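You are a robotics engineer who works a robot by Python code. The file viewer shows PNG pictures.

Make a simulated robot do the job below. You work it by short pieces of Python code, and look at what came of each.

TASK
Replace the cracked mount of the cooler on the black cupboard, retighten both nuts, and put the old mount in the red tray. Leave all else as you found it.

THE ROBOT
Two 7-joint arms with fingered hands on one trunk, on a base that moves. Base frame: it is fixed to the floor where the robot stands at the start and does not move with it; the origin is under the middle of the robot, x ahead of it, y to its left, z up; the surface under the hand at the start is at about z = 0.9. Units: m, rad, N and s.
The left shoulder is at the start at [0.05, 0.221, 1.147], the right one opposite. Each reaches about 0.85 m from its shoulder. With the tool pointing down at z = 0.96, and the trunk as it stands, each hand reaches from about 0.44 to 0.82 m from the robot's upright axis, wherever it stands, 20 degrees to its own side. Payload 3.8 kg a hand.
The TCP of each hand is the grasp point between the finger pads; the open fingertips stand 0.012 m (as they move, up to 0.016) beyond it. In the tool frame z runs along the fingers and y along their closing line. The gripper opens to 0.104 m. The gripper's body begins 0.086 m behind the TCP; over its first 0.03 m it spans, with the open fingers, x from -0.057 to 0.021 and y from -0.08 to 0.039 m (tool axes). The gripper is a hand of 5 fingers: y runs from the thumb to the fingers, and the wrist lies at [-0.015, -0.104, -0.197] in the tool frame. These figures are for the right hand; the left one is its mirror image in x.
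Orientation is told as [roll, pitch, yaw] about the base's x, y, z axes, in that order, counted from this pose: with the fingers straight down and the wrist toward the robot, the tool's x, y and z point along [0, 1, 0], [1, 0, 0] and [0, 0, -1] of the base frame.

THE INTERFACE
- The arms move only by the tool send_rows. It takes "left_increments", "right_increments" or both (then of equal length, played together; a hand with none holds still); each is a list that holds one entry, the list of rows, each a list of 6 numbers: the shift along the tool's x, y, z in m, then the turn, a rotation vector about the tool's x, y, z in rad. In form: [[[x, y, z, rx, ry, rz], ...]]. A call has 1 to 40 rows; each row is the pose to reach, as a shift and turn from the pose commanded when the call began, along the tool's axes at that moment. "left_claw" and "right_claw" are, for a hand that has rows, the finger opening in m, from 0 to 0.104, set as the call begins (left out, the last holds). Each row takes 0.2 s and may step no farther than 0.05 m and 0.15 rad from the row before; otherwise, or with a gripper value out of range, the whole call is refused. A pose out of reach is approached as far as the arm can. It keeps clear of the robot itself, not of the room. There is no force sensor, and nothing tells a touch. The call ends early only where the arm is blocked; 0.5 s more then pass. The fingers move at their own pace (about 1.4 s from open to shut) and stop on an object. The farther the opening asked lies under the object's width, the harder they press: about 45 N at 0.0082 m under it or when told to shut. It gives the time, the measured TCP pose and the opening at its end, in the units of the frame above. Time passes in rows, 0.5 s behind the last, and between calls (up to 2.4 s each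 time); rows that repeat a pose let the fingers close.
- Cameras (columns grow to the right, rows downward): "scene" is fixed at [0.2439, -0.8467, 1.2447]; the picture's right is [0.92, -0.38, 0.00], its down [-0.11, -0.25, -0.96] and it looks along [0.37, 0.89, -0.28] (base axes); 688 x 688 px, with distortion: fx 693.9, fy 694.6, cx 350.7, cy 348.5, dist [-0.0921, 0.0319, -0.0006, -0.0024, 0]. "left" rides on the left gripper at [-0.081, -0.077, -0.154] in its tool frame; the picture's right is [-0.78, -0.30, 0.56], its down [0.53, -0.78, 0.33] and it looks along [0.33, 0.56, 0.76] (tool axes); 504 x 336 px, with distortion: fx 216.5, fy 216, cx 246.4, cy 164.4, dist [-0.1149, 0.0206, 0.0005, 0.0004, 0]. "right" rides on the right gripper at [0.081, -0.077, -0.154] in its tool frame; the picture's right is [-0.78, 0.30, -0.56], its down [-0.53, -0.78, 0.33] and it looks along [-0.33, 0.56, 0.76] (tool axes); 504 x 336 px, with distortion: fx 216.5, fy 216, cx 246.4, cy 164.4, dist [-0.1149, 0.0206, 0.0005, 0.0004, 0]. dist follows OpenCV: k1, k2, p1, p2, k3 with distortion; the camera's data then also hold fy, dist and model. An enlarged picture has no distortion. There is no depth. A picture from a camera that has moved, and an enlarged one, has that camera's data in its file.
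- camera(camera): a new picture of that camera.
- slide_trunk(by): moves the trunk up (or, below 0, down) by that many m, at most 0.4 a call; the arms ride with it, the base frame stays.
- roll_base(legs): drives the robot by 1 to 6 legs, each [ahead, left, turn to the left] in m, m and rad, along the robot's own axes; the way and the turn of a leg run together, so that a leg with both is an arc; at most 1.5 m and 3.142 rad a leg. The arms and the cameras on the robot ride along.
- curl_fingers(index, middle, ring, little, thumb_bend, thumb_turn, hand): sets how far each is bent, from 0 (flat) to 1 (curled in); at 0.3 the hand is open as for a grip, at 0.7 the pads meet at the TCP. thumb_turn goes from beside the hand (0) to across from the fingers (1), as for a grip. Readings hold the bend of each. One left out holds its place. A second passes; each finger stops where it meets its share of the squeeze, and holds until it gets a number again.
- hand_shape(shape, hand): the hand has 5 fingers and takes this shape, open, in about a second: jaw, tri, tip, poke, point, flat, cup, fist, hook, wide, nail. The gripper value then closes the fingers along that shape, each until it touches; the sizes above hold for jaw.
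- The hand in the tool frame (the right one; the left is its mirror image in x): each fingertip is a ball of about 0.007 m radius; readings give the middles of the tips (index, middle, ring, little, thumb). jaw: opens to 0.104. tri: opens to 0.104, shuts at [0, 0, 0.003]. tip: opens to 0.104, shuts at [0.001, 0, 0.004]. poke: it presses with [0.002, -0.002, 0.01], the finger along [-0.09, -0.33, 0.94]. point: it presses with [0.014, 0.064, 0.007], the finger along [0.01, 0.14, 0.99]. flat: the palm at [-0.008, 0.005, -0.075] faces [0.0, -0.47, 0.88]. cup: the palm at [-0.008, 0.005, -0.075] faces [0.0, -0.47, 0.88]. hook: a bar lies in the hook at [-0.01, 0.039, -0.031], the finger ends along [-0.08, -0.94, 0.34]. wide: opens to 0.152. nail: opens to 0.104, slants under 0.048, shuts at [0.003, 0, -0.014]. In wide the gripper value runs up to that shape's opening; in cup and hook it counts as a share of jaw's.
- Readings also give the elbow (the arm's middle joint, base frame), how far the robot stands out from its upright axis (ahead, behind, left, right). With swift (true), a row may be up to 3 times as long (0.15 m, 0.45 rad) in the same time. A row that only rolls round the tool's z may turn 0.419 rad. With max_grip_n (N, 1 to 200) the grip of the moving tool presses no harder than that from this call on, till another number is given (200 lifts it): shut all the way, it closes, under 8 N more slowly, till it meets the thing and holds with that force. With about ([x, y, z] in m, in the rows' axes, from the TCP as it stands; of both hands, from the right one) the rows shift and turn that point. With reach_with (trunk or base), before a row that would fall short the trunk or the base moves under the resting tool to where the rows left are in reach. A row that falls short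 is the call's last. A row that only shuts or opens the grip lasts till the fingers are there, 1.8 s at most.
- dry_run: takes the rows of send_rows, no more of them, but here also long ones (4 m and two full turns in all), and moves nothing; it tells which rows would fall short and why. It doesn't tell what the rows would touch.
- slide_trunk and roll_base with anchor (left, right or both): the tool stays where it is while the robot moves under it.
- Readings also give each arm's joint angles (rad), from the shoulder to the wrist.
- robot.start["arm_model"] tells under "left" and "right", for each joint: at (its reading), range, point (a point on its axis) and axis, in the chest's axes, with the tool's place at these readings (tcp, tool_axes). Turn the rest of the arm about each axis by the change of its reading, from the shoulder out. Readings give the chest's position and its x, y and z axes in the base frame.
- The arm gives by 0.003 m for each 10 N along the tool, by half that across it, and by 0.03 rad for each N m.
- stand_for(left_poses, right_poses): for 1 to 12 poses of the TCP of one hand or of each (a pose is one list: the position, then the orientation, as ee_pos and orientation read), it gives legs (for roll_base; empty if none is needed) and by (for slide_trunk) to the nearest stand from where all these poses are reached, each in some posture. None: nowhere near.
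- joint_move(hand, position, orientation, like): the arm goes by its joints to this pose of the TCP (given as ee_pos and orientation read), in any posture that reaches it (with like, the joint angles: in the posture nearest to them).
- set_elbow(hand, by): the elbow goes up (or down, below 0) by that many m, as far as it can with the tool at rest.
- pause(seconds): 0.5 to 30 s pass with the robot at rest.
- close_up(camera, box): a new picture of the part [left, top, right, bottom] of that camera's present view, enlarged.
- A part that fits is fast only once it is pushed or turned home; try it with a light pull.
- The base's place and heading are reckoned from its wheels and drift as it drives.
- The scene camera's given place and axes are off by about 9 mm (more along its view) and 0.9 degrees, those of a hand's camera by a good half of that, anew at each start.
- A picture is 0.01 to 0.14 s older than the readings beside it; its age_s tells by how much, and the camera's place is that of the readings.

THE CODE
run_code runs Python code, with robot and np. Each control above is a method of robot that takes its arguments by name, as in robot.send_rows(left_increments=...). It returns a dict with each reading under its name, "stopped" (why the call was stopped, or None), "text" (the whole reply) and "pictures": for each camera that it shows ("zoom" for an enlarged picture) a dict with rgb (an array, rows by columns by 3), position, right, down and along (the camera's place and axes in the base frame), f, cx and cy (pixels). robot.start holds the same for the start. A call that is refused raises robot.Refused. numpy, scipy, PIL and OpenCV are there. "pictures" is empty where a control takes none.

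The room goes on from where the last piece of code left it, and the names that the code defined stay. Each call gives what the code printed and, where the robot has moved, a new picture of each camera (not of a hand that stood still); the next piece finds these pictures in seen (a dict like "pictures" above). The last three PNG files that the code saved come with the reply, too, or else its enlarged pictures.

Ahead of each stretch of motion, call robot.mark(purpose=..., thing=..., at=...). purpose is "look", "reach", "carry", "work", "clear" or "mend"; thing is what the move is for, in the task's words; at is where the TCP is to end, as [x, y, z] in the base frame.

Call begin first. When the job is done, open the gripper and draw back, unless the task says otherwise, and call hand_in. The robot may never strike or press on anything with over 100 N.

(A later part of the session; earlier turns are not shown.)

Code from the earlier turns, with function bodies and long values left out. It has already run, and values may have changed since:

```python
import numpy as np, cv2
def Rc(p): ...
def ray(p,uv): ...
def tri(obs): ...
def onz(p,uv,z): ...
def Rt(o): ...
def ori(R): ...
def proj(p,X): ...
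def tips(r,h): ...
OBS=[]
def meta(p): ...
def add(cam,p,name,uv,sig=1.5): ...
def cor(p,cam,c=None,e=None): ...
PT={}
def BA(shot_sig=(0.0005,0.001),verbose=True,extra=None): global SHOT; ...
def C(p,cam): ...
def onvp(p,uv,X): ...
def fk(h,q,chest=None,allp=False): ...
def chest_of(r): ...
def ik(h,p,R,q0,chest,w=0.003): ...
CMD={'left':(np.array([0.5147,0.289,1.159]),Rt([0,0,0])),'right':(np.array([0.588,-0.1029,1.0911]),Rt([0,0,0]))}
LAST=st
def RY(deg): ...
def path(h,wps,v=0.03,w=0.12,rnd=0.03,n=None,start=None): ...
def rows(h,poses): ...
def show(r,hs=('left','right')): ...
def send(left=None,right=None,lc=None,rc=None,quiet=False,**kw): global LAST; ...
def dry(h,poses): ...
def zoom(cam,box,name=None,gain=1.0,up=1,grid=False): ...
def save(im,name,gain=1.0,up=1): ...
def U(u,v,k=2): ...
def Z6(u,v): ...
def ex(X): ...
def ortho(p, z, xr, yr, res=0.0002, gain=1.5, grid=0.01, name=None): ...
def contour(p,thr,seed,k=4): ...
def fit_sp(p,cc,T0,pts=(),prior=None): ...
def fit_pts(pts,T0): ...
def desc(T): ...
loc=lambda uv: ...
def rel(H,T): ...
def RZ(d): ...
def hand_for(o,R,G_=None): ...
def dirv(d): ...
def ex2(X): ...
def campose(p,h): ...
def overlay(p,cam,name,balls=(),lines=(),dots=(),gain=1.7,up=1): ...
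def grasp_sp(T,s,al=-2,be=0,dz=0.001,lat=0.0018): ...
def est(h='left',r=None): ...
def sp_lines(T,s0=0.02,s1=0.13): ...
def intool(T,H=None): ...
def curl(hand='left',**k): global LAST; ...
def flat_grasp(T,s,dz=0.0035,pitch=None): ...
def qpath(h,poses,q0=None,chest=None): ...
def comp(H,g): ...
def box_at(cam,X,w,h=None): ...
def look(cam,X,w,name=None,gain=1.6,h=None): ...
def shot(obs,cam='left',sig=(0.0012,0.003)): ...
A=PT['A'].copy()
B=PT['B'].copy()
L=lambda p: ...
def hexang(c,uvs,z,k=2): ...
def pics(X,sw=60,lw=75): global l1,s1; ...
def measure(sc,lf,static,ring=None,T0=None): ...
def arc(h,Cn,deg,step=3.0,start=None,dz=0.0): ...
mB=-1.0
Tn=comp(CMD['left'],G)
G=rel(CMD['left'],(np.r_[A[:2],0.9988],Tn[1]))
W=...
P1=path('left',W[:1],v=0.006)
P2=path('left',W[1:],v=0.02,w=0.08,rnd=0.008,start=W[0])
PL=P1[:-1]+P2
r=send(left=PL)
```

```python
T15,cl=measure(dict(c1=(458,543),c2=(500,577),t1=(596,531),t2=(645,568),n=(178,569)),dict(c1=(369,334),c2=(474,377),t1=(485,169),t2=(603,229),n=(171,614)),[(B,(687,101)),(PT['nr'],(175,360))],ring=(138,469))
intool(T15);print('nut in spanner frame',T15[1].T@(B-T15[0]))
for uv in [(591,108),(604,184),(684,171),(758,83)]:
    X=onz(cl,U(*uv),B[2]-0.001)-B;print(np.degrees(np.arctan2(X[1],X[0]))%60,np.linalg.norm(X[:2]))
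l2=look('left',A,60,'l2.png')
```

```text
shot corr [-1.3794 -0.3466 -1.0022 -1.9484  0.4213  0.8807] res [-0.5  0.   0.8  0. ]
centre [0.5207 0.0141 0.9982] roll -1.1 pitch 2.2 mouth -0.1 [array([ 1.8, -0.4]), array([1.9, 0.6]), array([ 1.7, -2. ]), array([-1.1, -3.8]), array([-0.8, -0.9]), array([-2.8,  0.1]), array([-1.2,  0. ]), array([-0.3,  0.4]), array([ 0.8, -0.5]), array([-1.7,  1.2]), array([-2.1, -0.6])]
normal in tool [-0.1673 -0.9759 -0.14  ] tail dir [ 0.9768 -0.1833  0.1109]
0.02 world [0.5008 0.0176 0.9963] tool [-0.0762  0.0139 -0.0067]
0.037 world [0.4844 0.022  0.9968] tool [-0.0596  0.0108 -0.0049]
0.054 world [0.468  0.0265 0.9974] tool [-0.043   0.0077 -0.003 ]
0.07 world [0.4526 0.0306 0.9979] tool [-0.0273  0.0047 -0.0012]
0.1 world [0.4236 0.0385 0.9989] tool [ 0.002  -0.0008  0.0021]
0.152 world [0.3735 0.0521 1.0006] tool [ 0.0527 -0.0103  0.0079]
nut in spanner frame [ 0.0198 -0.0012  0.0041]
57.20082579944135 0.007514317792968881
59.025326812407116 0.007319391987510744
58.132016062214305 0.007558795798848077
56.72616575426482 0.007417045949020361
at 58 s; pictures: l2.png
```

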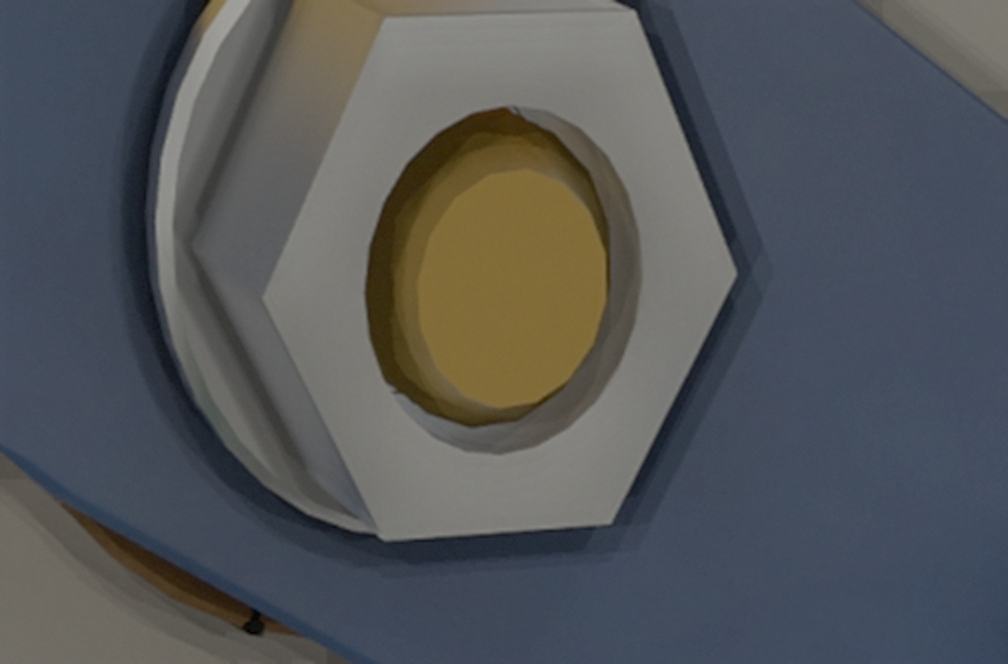

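```python
print('nut A',hexang(cl if False else C(l2,'left'),[(386,16),(636,11),(737,273),(611,524),(385,541),(262,297)],1.0008))
mB=-1.4;G=rel(CMD['left'],T15)
H1=hand_for(np.r_[B[:2],1.0002]-0.0175*dirv(mB),RZ(mB));H2=hand_for(np.r_[B[:2],1.0002]-0.009*dirv(mB),RZ(mB))
robot.mark(purpose='work',thing='right nut: put the spanner on',at=H2[0].tolist())
r=send(left=[H1]+path('left',[H2],v=0.004,start=H1))
print(r['left_fingertips']);est()
pics(B+[-0.015,0,0],sw=70,lw=100)
```

```text
[0.5438 0.1036 1.0008] [0.0076 0.0076 0.0076 0.0076 0.0076 0.0076]
nut A -2.2051577605172623
t=58.9 left pos [0.4374 0.041  0.9976] dev mm [-0.5  0.1  0.1] ori [-49.4  77.7  16.8] dev mrad [ 1.  6. -4.] w 0.0001 q [0.81, 0.553, -0.429, 1.819, 1.611, -1.754, 1.976]
[[-0.0059, 0.0047, 0.0037], [0.0111, 0.0041, 0.0036], [0.0275, 0.0056, -0.0018], [0.0425, 0.0011, -0.013], [-0.0003, -0.0041, 0.0033]]
dev mm cam [0.5 0.3 0.6] fk [-1.1  1.8  0.7] ee [-0.5  0.1  0.1]
predicted scene [[525.0, 512.0], [568.0, 549.0], [667.0, 496.0], [715.0, 534.0], [247.0, 549.0]]
predicted left [[436.0, 292.0], [544.0, 337.0], [552.0, 123.0], [668.0, 179.0], [233.0, 573.0]]
at 59 s; pictures: scene, left, s1.png, l1.png
```

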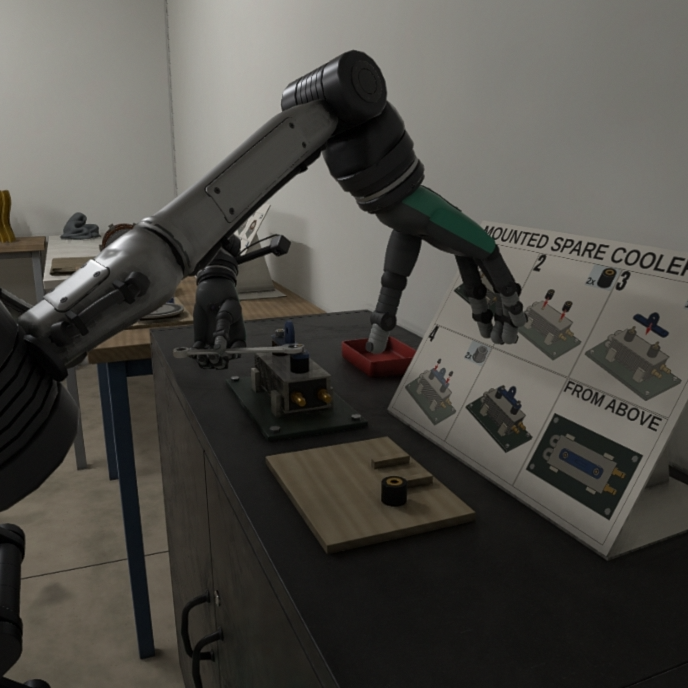

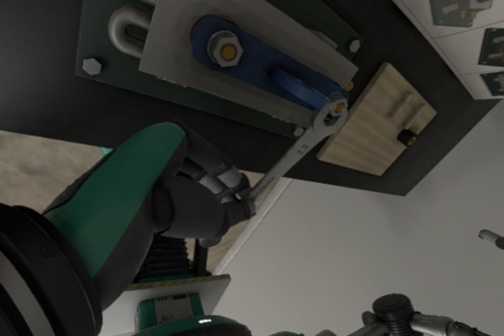

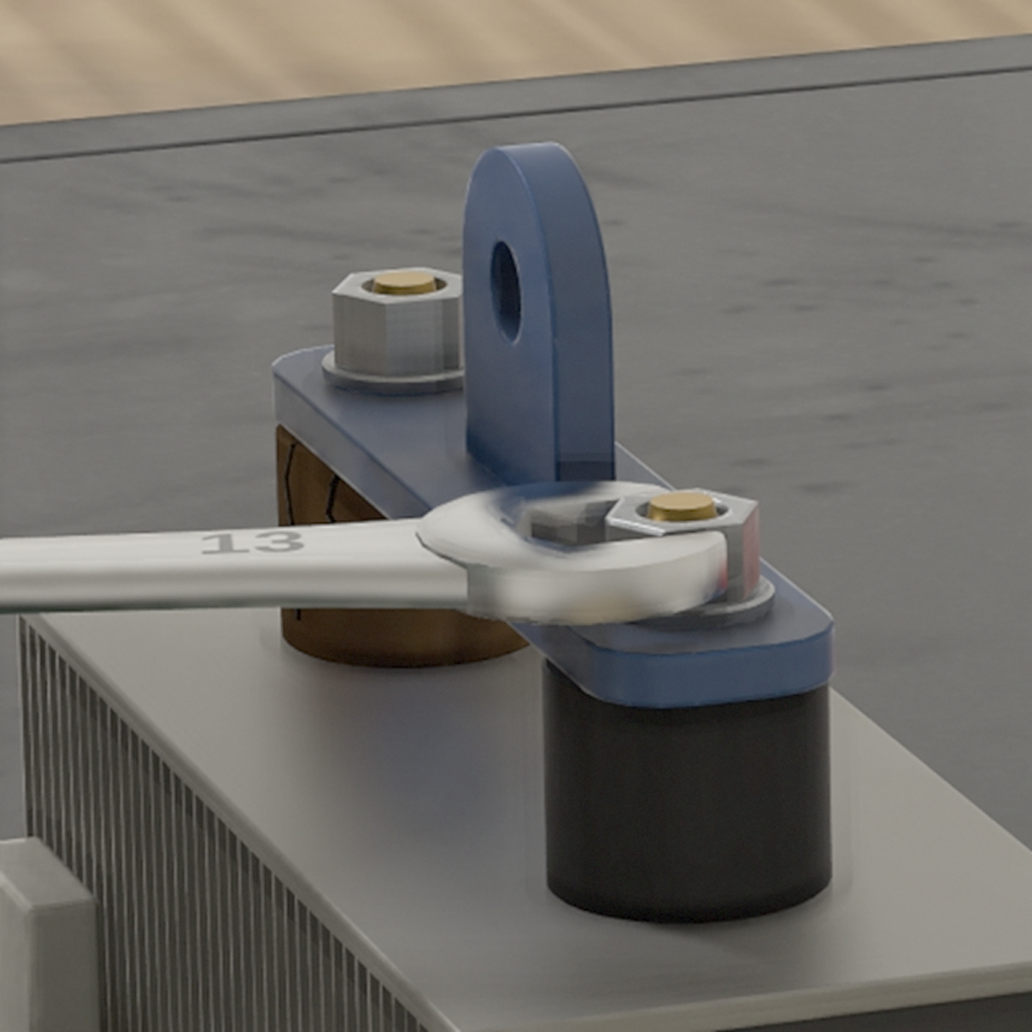

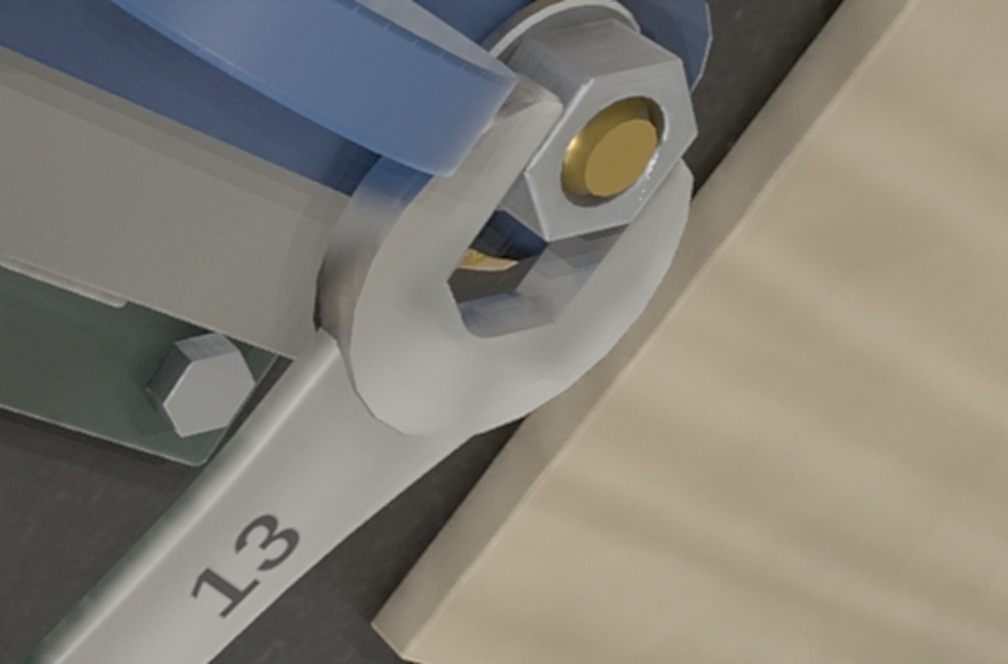

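```python
H=(CMD['left'][0]+0.0092*dirv(mB)+[0,0,-0.0008],CMD['left'][1])
send(left=path('left',[H],v=0.004))
a=arc('left',B,6,2);a+=arc('left',B,50,4,start=a[-1])
dry('left',a)
robot.mark(purpose='work',thing='right nut: loosen',at=a[-1][0].tolist())
r=send(left=a)
print(r['left_fingertips'],r['left_elbow']);est()
pics(B+[-0.008,0,0],sw=60,lw=100)
```

```text
t=60.0 left pos [0.4457 0.0415 0.9973] dev mm [-1.4  0.9  0.6] ori [-49.4  77.6  17. ] dev mrad [ 1.  5. -1.] w 0.0001 q [0.829, 0.541, -0.44, 1.78, 1.604, -1.756, 1.957]
every row is in reach
left fingertips at the last pose, as now bent (base frame): [[0.472, -0.047, 0.993], [0.458, -0.057, 0.992], [0.442, -0.06, 0.988], [0.422, -0.059, 0.991], [0.466, -0.051, 1.001]]
t=63.7 left pos [ 0.4646 -0.0476  0.9959] dev mm [-0.8  1.5 -0.8] ori [-49.6  77.6  72.8] dev mrad [-3.  3. -2.] w 0.0001 q [0.581, 0.251, -0.588, 2.264, 0.569, -1.607, 3.012]
[[-0.0059, 0.0047, 0.0037], [0.0111, 0.0041, 0.0036], [0.0275, 0.0056, -0.0018], [0.0425, 0.0011, -0.013], [-0.0003, -0.0041, 0.0033]] [0.1956, 0.276, 0.8977]
dev mm cam [-1.2  0.3  0.2] fk [-1.7 -0.3  0.5] ee [-0.8  1.5 -0.8]
predicted scene [[529.0, 552.0], [690.0, 562.0], [572.0, 505.0], [742.0, 515.0], [436.0, 652.0]]
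predicted left [[471.0, 323.0], [579.0, 368.0], [587.0, 153.0], [703.0, 210.0], [267.0, 605.0]]
at 64 s; pictures: scene, left, s1.png, l1.png
```

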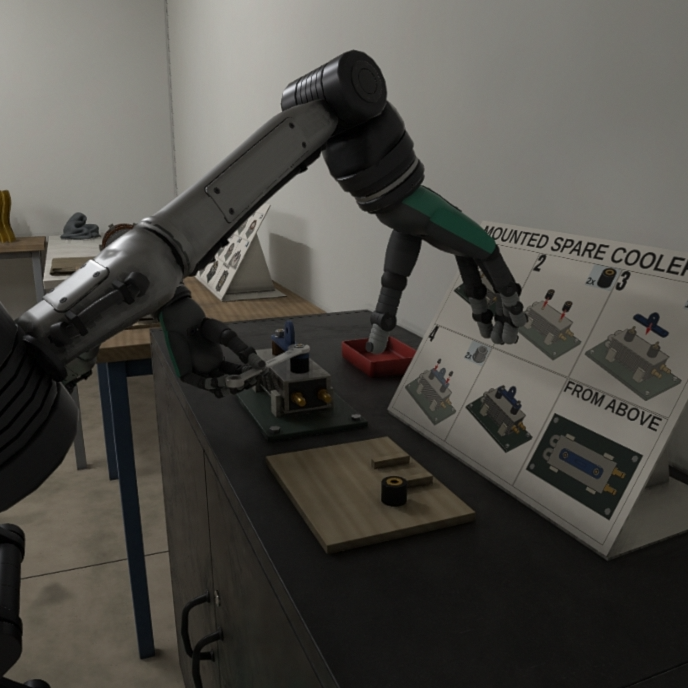

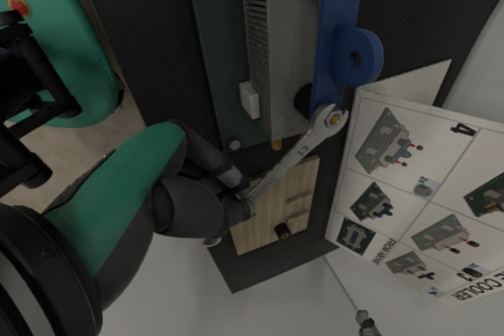

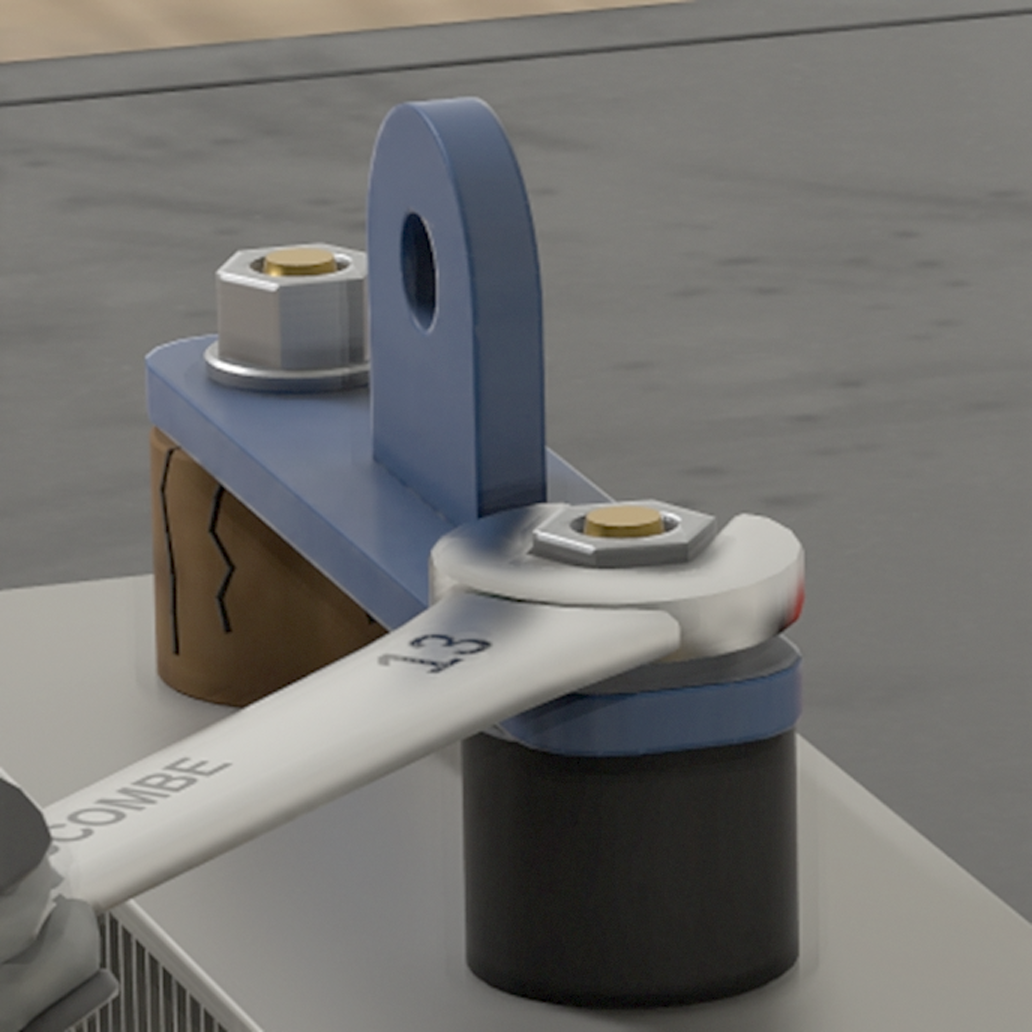

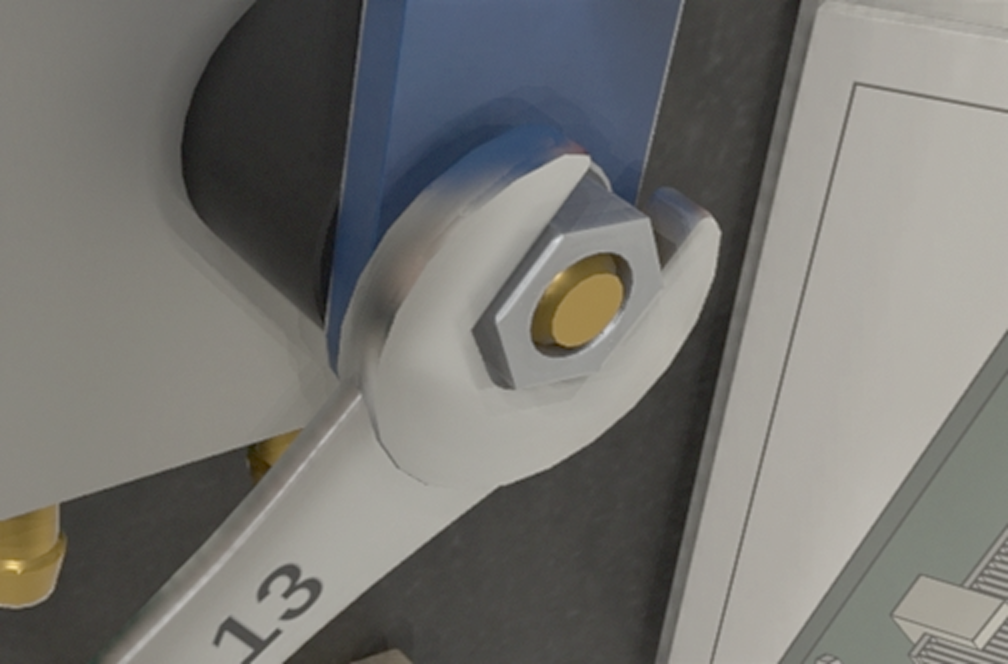

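```python
def Rypr(yaw,pitch=0,roll=0): return RZ(yaw)@Rt(np.radians([roll,pitch,0]))
for nm,X in (('A',A),('B',B)):
    for y0,y1 in ((0,-60),(0,-75),(0,55),(0,70)):
        P=path('right',[(X+[0,0,0.003],RY(y0))],v=0.045);P+=path('right',[(X+[0,0,0.003],RY(y1))],w=0.14,start=P[-1]);print(nm,y1,end=' ');print(robot.dry_run(right_increments=rows('right',P))['text'].split('\n')[0][:250])
for yaw,pit in ((25,0),(25,-15),(25,-30),(30,-40)):
    P=path('right',[(A+[0,0,0.03],RY(0)),([0.735,0.15,0.95],Rypr(yaw,pit)),([0.735,0.15,0.918],Rypr(yaw,pit))],v=0.045);print(yaw,pit,Rypr(yaw,pit)[:,2],robot.dry_run(right_increments=rows('right',P))['text'].split('\n')[0][:400])
```

```text
A -60 every row is in reach
A -75 right hand would fall short: row 22, 23 (row 22: joint 2, 6 at its end (1 is at the shoulder); short by 0.001 m and 0.052 rad; no clear posture reaches the last pose from here; it does with the base 0.071 m ahead and 0.071 to the left; it does with t
A 55 every row is in reach
A 70 right hand would fall short: row 22, 23 (row 22: joint 7 at its end (1 is at the shoulder); short by 0.0 m and 0.14 rad; another posture of the arm reaches the last pose; with reach_with the robot looks for a place from which the rows are in reach)
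B -60 every row is in reach
B -75 every row is in reach
B 55 every row is in reach
B 70 right hand would fall short: row 19, 20, 21 (row 19: joint 7 at its end (1 is at the shoulder); short by 0.0 m and 0.105 rad; another posture of the arm reaches the last pose; with reach_with the robot looks for a place from which the rows are in rea
25 0 [ 0.  0. -1.] right hand would fall short: row 15, 16, 17 (row 15: joint 2 at its end (1 is at the shoulder); short by 0.03 m and 0.052 rad; no clear posture reaches the last pose from here; it does with the base 0.071 m ahead and 0.071 to the left; with reach_with the robot looks for a place from which the rows are in reach)
25 -15 [ 0.2346  0.1094 -0.9659] right hand would fall short: row 16, 17 (row 16: joint 2 at its end (1 is at the shoulder); short by 0.006 m and 0.017 rad; the last pose is in reach with the trunk moved by -0.05 m; with reach_with the robot looks for a place from which the rows are in reach)
25 -30 [ 0.4532  0.2113 -0.866 ] every row is in reach
30 -40 [ 0.5567  0.3214 -0.766 ] right hand would fall short: row 18, 19, 20 (row 18: joint 5 at its end (1 is at the shoulder); short by 0.006 m and 0.017 rad; the last pose is in reach with the trunk moved by -0.05 m; with reach_with the robot looks for a place from which the rows are in reach)
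at 64 s; pictures: scene
```

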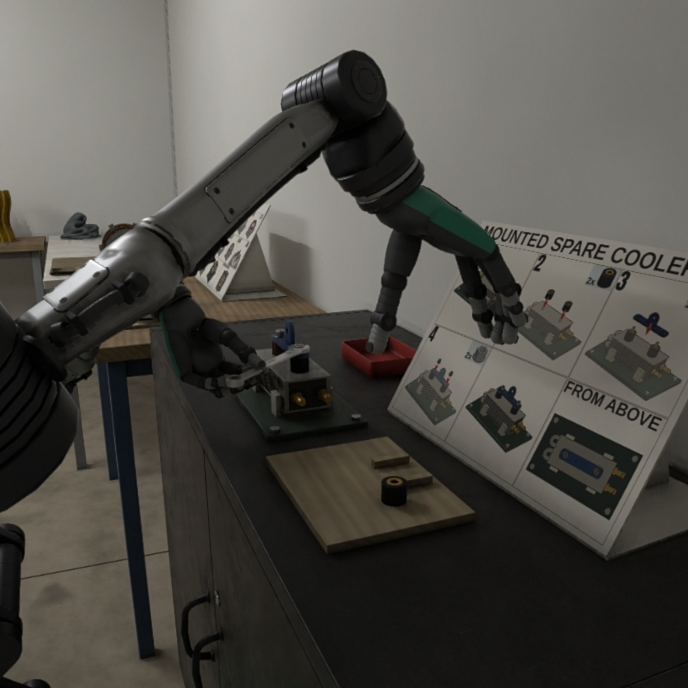

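```python
robot.mark(purpose='reach',thing='right nut',at=(B+[0,0,0.02]).tolist())
r=robot.hand_shape(shape='tip',hand='right');LAST=r
print(r['right_fingertips'],r['right_bend'],r['right_grip_width'],r['left_fingertips'])
k1=look('scene',CMD['right'][0]+[0.01,0,0.03],170,'k1.png')
```

```text
[[-0.0004, 0.0579, 0.0028], [-0.0084, -0.0048, -0.0453], [-0.0251, -0.0069, -0.0529], [-0.037, -0.0089, -0.0569], [-0.0001, -0.0586, 0.0023]] [0.31, 0.92, 0.94, 0.93, 0.3, 0.97] 0.1034 [[-0.0059, 0.0047, 0.0037], [0.0111, 0.0041, 0.0036], [0.0275, 0.0056, -0.0018], [0.0425, 0.0011, -0.013], [-0.0003, -0.0041, 0.0033]]
at 65 s; pictures: scene, k1.png
```

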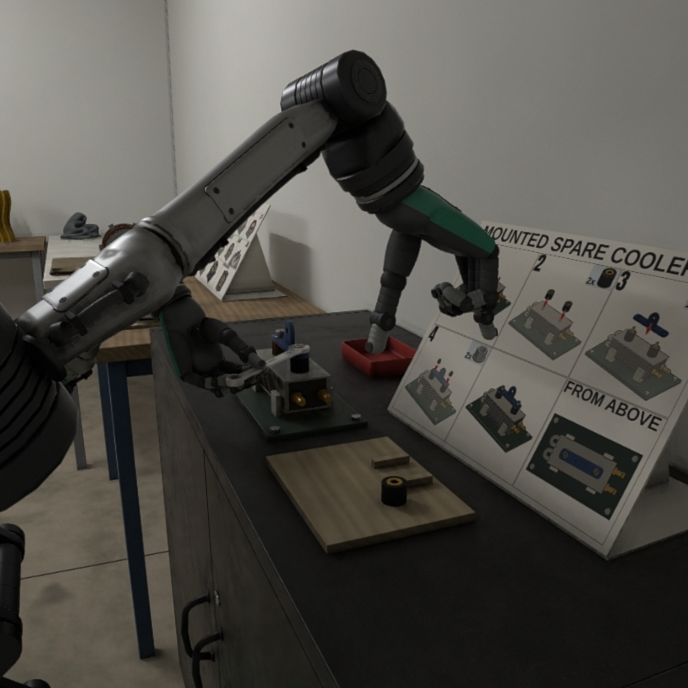

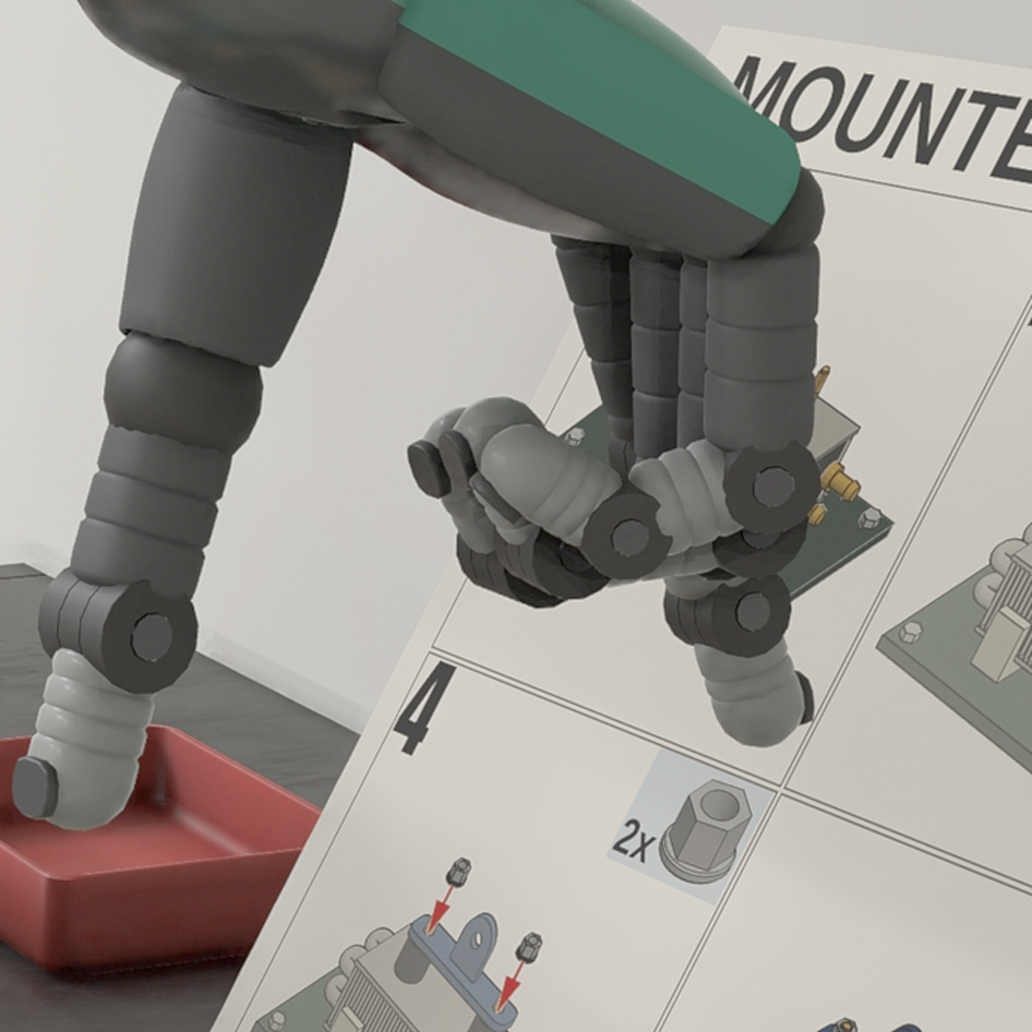

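```python
Tn=comp(CMD['left'],G);print(desc(Tn));G=rel(CMD['left'],(np.r_[B[:2],0.9998],Tn[1]));m=np.degrees(np.arctan2(Tn[1][1,0],Tn[1][0,0]))
W0=hand_for(np.r_[B[:2],1.0002]-0.017*dirv(m),RZ(m))
W=[hand_for([0.512,-0.008,1.03],RZ(m-8)),hand_for([0.512,0.12,1.045],RZ(25)),hand_for([0.56,0.35,1.02],RZ(12))]
P1=path('left',[W0],v=0.006);PL=P1[:-1]+path('left',W,v=0.032,w=0.1,rnd=0.03,start=W0)
HR=(np.r_[B[0]+0.022-0.0325,B[1],1.024],RY(0))
PR=[CMD['right']]*8+path('right',[([0.535,-0.06,1.075],RY(0)),HR],v=0.03,rnd=0.05)
print(len(PL),len(PR))
for i in range(0,max(len(PL),len(PR)),2): print(comp(PL[min(i,len(PL)-1)],G)[0],PL[min(i,len(PL)-1)][0],PR[min(i,len(PR)-1)][0])
dry('left',PL);dry('right',PR)
robot.mark(purpose='reach',thing='right nut',at=HR[0].tolist())
r=send(left=PL,right=PR,rc=0.05)
print(r['right_fingertips'],r['left_fingertips']);est('right')
s1=look('scene',B+[0,0.02,0.012],80,'s1.png');l1=look('right',B+[0.005,0,0.005],130,'l1.png')
```

```text
centre [0.5408 0.0131 0.9994] roll -0.0 pitch 0.0 mouth 54.6
21 22
[0.5395 0.0113 0.9998] [ 0.4642 -0.0507  0.9967] [ 0.55 -0.34  1.1 ]
[0.5343 0.004  1.0001] [ 0.4591 -0.058   0.9969] [ 0.55 -0.34  1.1 ]
[ 0.5257 -0.0028  1.0085] [ 0.4481 -0.0618  1.0054] [ 0.55 -0.34  1.1 ]
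[0.5128 0.0103 1.0321] [ 0.427  -0.0362  1.029 ] [ 0.55 -0.34  1.1 ]
[0.5136 0.0576 1.0376] [0.4223 0.0234 1.0345] [ 0.5493 -0.3277  1.0989]
[0.5129 0.1043 1.043 ] [0.4177 0.0831 1.0399] [ 0.5464 -0.2736  1.0941]
[0.5197 0.1555 1.0411] [0.4231 0.1421 1.038 ] [ 0.5433 -0.2147  1.0888]
[0.5312 0.2092 1.0353] [0.434  0.2009 1.0322] [ 0.5401 -0.1557  1.0835]
[0.5424 0.2628 1.0295] [0.4449 0.2597 1.0264] [ 0.537  -0.0968  1.0781]
[0.5533 0.3165 1.0236] [0.4558 0.3185 1.0205] [ 0.5338 -0.0421  1.0608]
[0.56 0.35 1.02] [0.4626 0.3553 1.0169] [0.5308 0.0028 1.0311]
every row is in reach
left fingertips at the last pose, as now bent (base frame): [[0.468, 0.352, 1.013], [0.451, 0.355, 1.012], [0.437, 0.363, 1.008], [0.423, 0.377, 1.011], [0.461, 0.353, 1.021]]
every row is in reach
right fingertips at the last pose, as now bent (base frame): [[0.587, 0.013, 1.021], [0.525, 0.004, 1.07], [0.522, -0.012, 1.077], [0.52, -0.024, 1.081], [0.47, 0.013, 1.022]]
t=69.6 left pos [0.4625 0.3569 1.0174] dev mm [-0.1  1.6  0.5] ori [-50.2  77.5  29.9] dev mrad [-2.  1.  4.] w 0.0001 q [0.737, 1.134, -0.225, 1.365, 1.953, -1.864, 1.482]
t=69.6 right pos [0.5282 0.0138 1.0232] dev mm [-1.9  0.9 -0.8] ori [-0.1  0.1  0.1] dev mrad [-1.  2.  1.] w 0.0493 q [1.576, 0.372, -1.222, 1.77, -2.276, 1.705, -1.923]
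[[0.0001, 0.0326, 0.0033], [-0.0089, -0.0039, -0.0463], [-0.0247, -0.0073, -0.0547], [-0.0362, -0.0081, -0.0618], [-0.0001, -0.0334, 0.0028]] [[-0.0059, 0.0047, 0.0037], [0.0111, 0.0026, 0.0025], [0.0275, 0.0056, -0.0018], [0.0425, 0.0011, -0.013], [0.0002, -0.0047, 0.0026]]
dev mm cam [-2.3  0.8  0.1] fk [-2.5  0.9  0.5] ee [-1.9  0.9 -0.8]
at 70 s; pictures: scene, right, left, s1.png, l1.png
```

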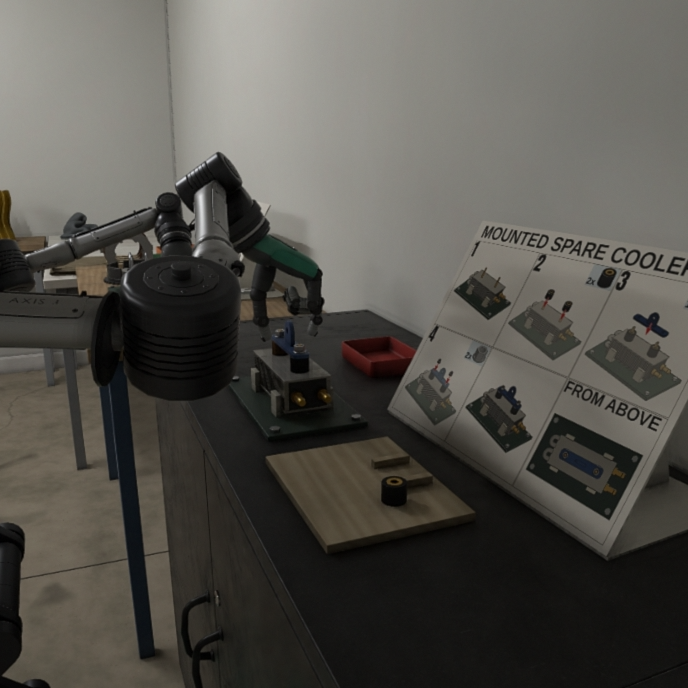

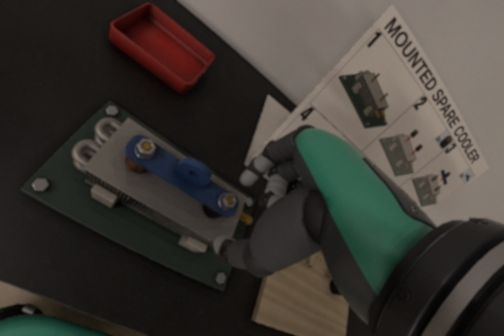

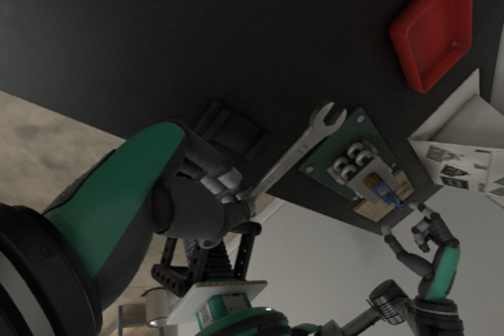

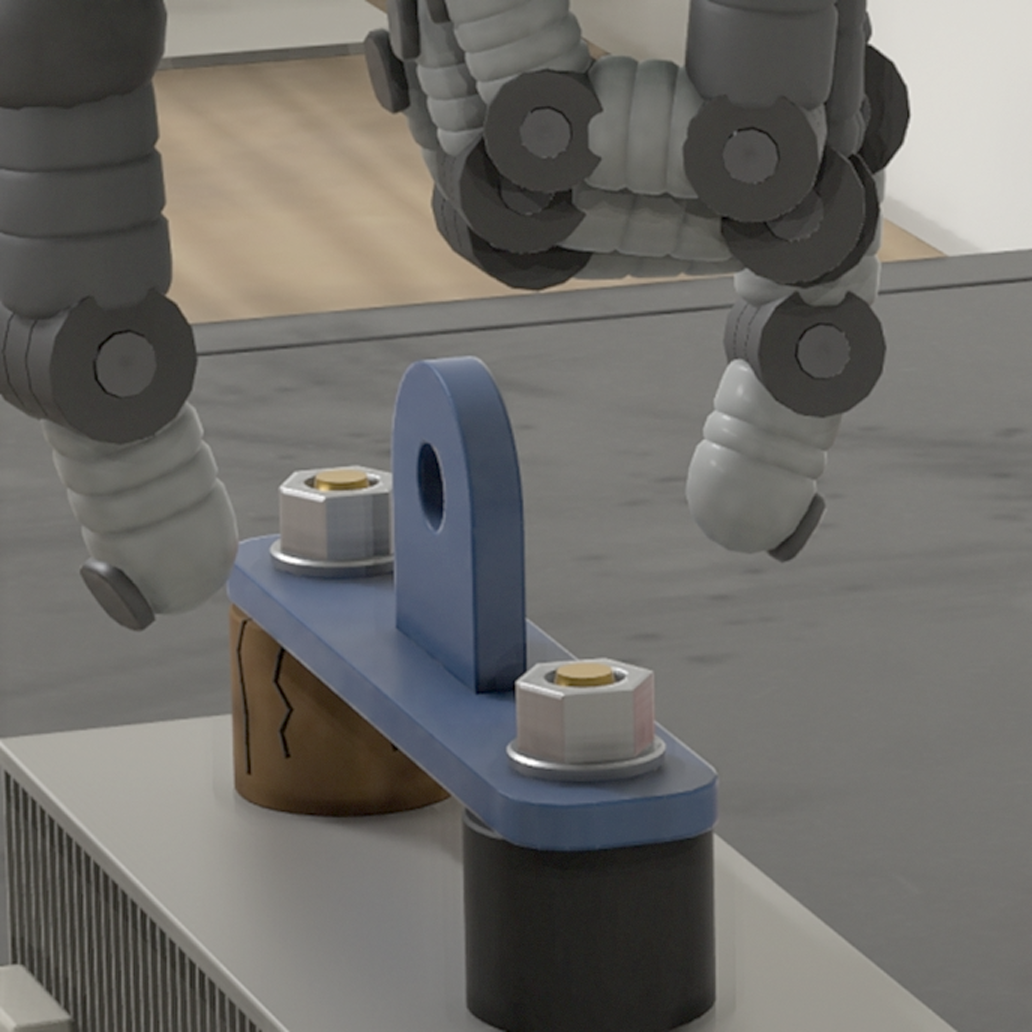

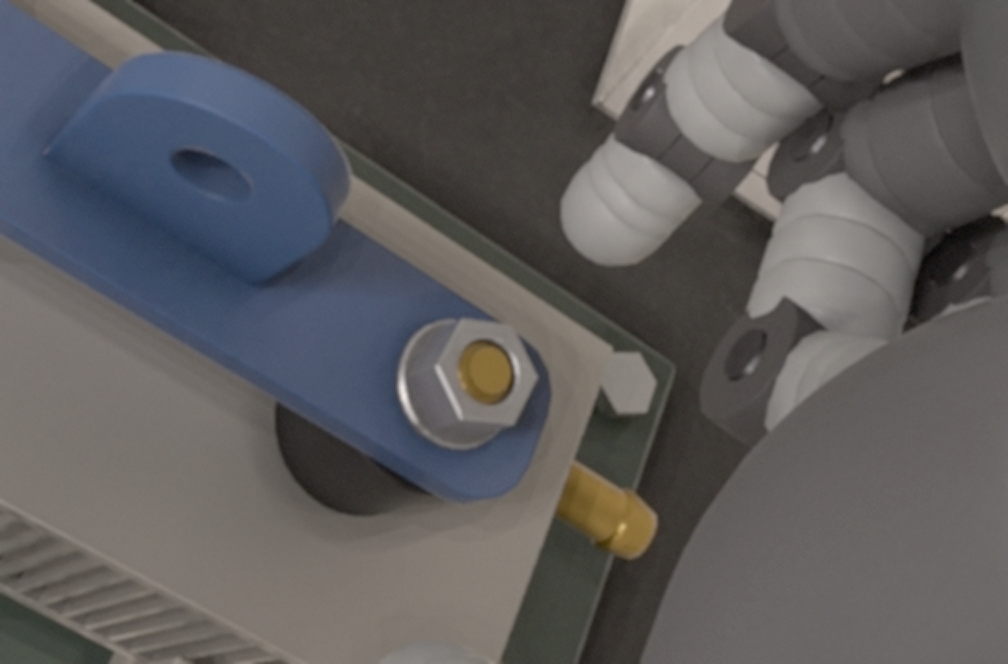

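```python
l2=zoom('right',[20,90,170,200],'l2.png',1.6,2);l3=zoom('right',[190,220,280,300],'l3.png',1.6,2)
```

```text
at 70 s; pictures: l2.png, l3.png
```

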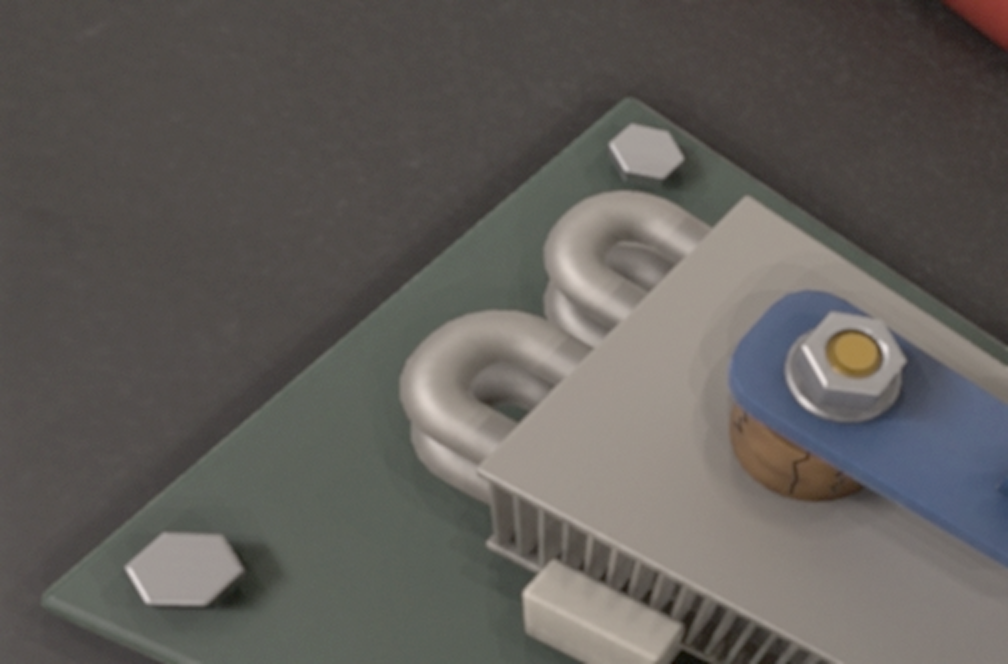

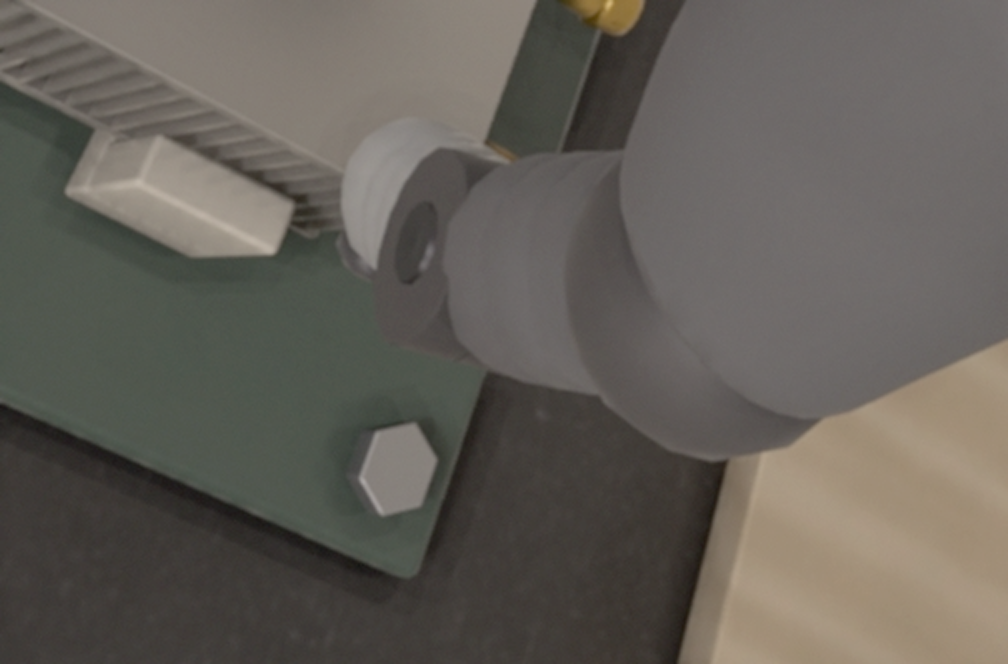

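```python
OBS[:]=[o for o in OBS if not(o[0]=='right' and o[3]=='A')]
add('right',l1,'B',U(488,371),1);add('right',l2,'A',U(855,352),1);add('right',l2,'fl',U(647,152),1);add('right',l2,'nl',U(184,569),1);add('right',l2,'c_fl',U(748,196),1.5);add('right',l2,'c_nl',U(479,470),1.5);add('right',l3,'nr',U(399,470),1)
add('right',l1,'ri',U(612,213),1.5);add('scene',s1,'ri',U(748,490,1.5),2);add('right',l3,'rt',U(425,200),3);add('scene',s1,'rt',U(161,537,1.5),2)
add('scene',s1,'B',U(584,671,1.5),1.5);add('scene',s1,'A',U(342,475,1.5),1.5)
BA(extra=ex2,shot_sig=(0.0008,0.002));A=PT['A'].copy();B=PT['B'].copy()
print('index rel cmd',PT['ri']-CMD['right'][0],'thumb',PT['rt']-CMD['right'][0])
```

```text
scene [ 0.0028 -0.0108 -0.0162  0.0006  0.0149  0.0022] sd [0.002  0.0017 0.0028 0.0018 0.002  0.0019]
left [ 0.0014  0.0011  0.0008 -0.003   0.0021 -0.0051] sd [0.0007 0.0007 0.0007 0.002  0.0022 0.002 ]
right [ 0.0055 -0.0021  0.0038  0.0001  0.008  -0.0072] sd [0.001  0.001  0.0009 0.003  0.0031 0.0024]
A [0.5426 0.1031 1.0015] sd [0.0005 0.0005 0.0005]
B [0.5408 0.0131 1.0015] sd [0.0005 0.0006 0.0005]
bfl [ 0.6079 -0.1292  0.9102] sd [0.0009 0.0011 0.0008]
bfr [ 0.6042 -0.3382  0.9102] sd [0.0012 0.0013 0.0008]
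bnl [ 0.4484 -0.1264  0.9102] sd [0.0008 0.001  0.0008]
bnr [ 0.4448 -0.3354  0.9102] sd [0.0011 0.0013 0.0008]
c_fl [0.5768 0.1372 0.9638] sd [0.0006 0.0006 0.0007]
c_nl [0.5099 0.1384 0.9638] sd [0.0005 0.0006 0.0006]
fl [0.6008 0.1689 0.9133] sd [0.0007 0.0006 0.0007]
fr [ 0.5967 -0.055   0.9134] sd [0.0007 0.0009 0.0007]
h_1 [0.4975 0.2897 0.9141] sd [0.0006 0.0006 0.0009]
h_2 [0.4988 0.3596 0.9141] sd [0.0007 0.0008 0.0009]
h_b1 [0.4542 0.2803 0.9028] sd [0.0006 0.0006 0.0009]
h_b2 [0.4563 0.3801 0.9028] sd [0.0007 0.0009 0.0009]
new [ 0.5394 -0.2834  0.9325] sd [0.001  0.0011 0.0008]
nl [0.4867 0.1711 0.9133] sd [0.0005 0.0005 0.0007]
nr [ 0.4824 -0.053   0.9133] sd [0.0007 0.0008 0.0007]
r1 [ 0.5515 -0.2092  0.9207] sd [0.001  0.0013 0.0009]
r2 [ 0.595  -0.2665  0.9207] sd [0.0011 0.0014 0.0009]
ri [0.5597 0.013  1.0196] sd [0.0006 0.0007 0.0006]
rt [0.4945 0.0126 1.0213] sd [0.0006 0.0009 0.0006]
s_13 [0.4748 0.2864 0.9183] sd [0.0007 0.0006 0.0012]
s_G [0.4769 0.3568 0.9183] sd [0.0007 0.0008 0.0013]
s_c1 [0.4816 0.2601 0.919 ] sd [0.0007 0.0005 0.0011]
s_c2 [0.4687 0.257  0.919 ] sd [0.0006 0.0005 0.0011]
sheet [ 0.6563 -0.0303  0.9055] sd [0.0008 0.001  0.0008]
t_fl [0.7953 0.2454 0.9299] sd [0.0017 0.0017 0.0015]
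t_fr [0.7909 0.1124 0.9305] sd [0.0026 0.0012 0.0026]
t_nl [0.7036 0.2472 0.9292] sd [0.0013 0.0016 0.0015]
t_nr [0.7011 0.1143 0.9301] sd [0.0011 0.0011 0.0012]
rms 0.42927480910639765 []
index rel cmd [ 0.0295  0.0001 -0.0044] thumb [-0.0356 -0.0003 -0.0027]
at 70 s; pictures: none, as the robot has not moved
```

```python
IDX=np.array([0.0297,0.0,-0.0042])
def orbit(Cn,a0,a1,z0,z1,r=0.012,step=24,Q=None,off=None):
    Q=RY(0) if Q is None else Q;off=IDX if off is None else off
    n=int(np.ceil(abs(a1-a0)/step))
    return [(np.r_[Cn[:2],z0+(z1-z0)*i/n]+r*dirv(a0+(a1-a0)*i/n)-off,Q) for i in range(1,n+1)]
Pin=path('right',[(np.r_[B[:2],1.0018]+0.018*dirv(0)-IDX,RY(0))],v=0.008)+[(np.r_[B[:2],1.0016]+0.014*dirv(10)-IDX,RY(0))]
P=Pin+orbit(B,10,370,1.0016,1.0026)
robot.mark(purpose='work',thing='right nut: spin it up the stud',at=P[-1][0].tolist())
r=send(right=P)
print(r['right_fingertips']);est('right')
s1=look('scene',B+[0,0.0,0.002],50,'s1.png');l1=look('right',B+[0.003,0,0.0],84,'l1.png')
```

```text
t=74.0 right pos [0.5224 0.0149 1.006 ] dev mm [-0.5 -0.3 -0.8] ori [-0.1  0.1  0.1] dev mrad [-1.  2.  1.] w 0.0506 q [1.55, 0.382, -1.244, 1.799, -2.297, 1.693, -1.897]
[[0.0001, 0.0326, 0.0033], [-0.0089, -0.0039, -0.0463], [-0.0247, -0.0073, -0.0547], [-0.0362, -0.0081, -0.0618], [-0.0001, -0.0334, 0.0028]]
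dev mm cam [-0.  -0.8 -0.7] fk [-0.3 -1.  -1.5] ee [-0.5 -0.3 -0.8]
at 74 s; pictures: scene, right, s1.png, l1.png
```

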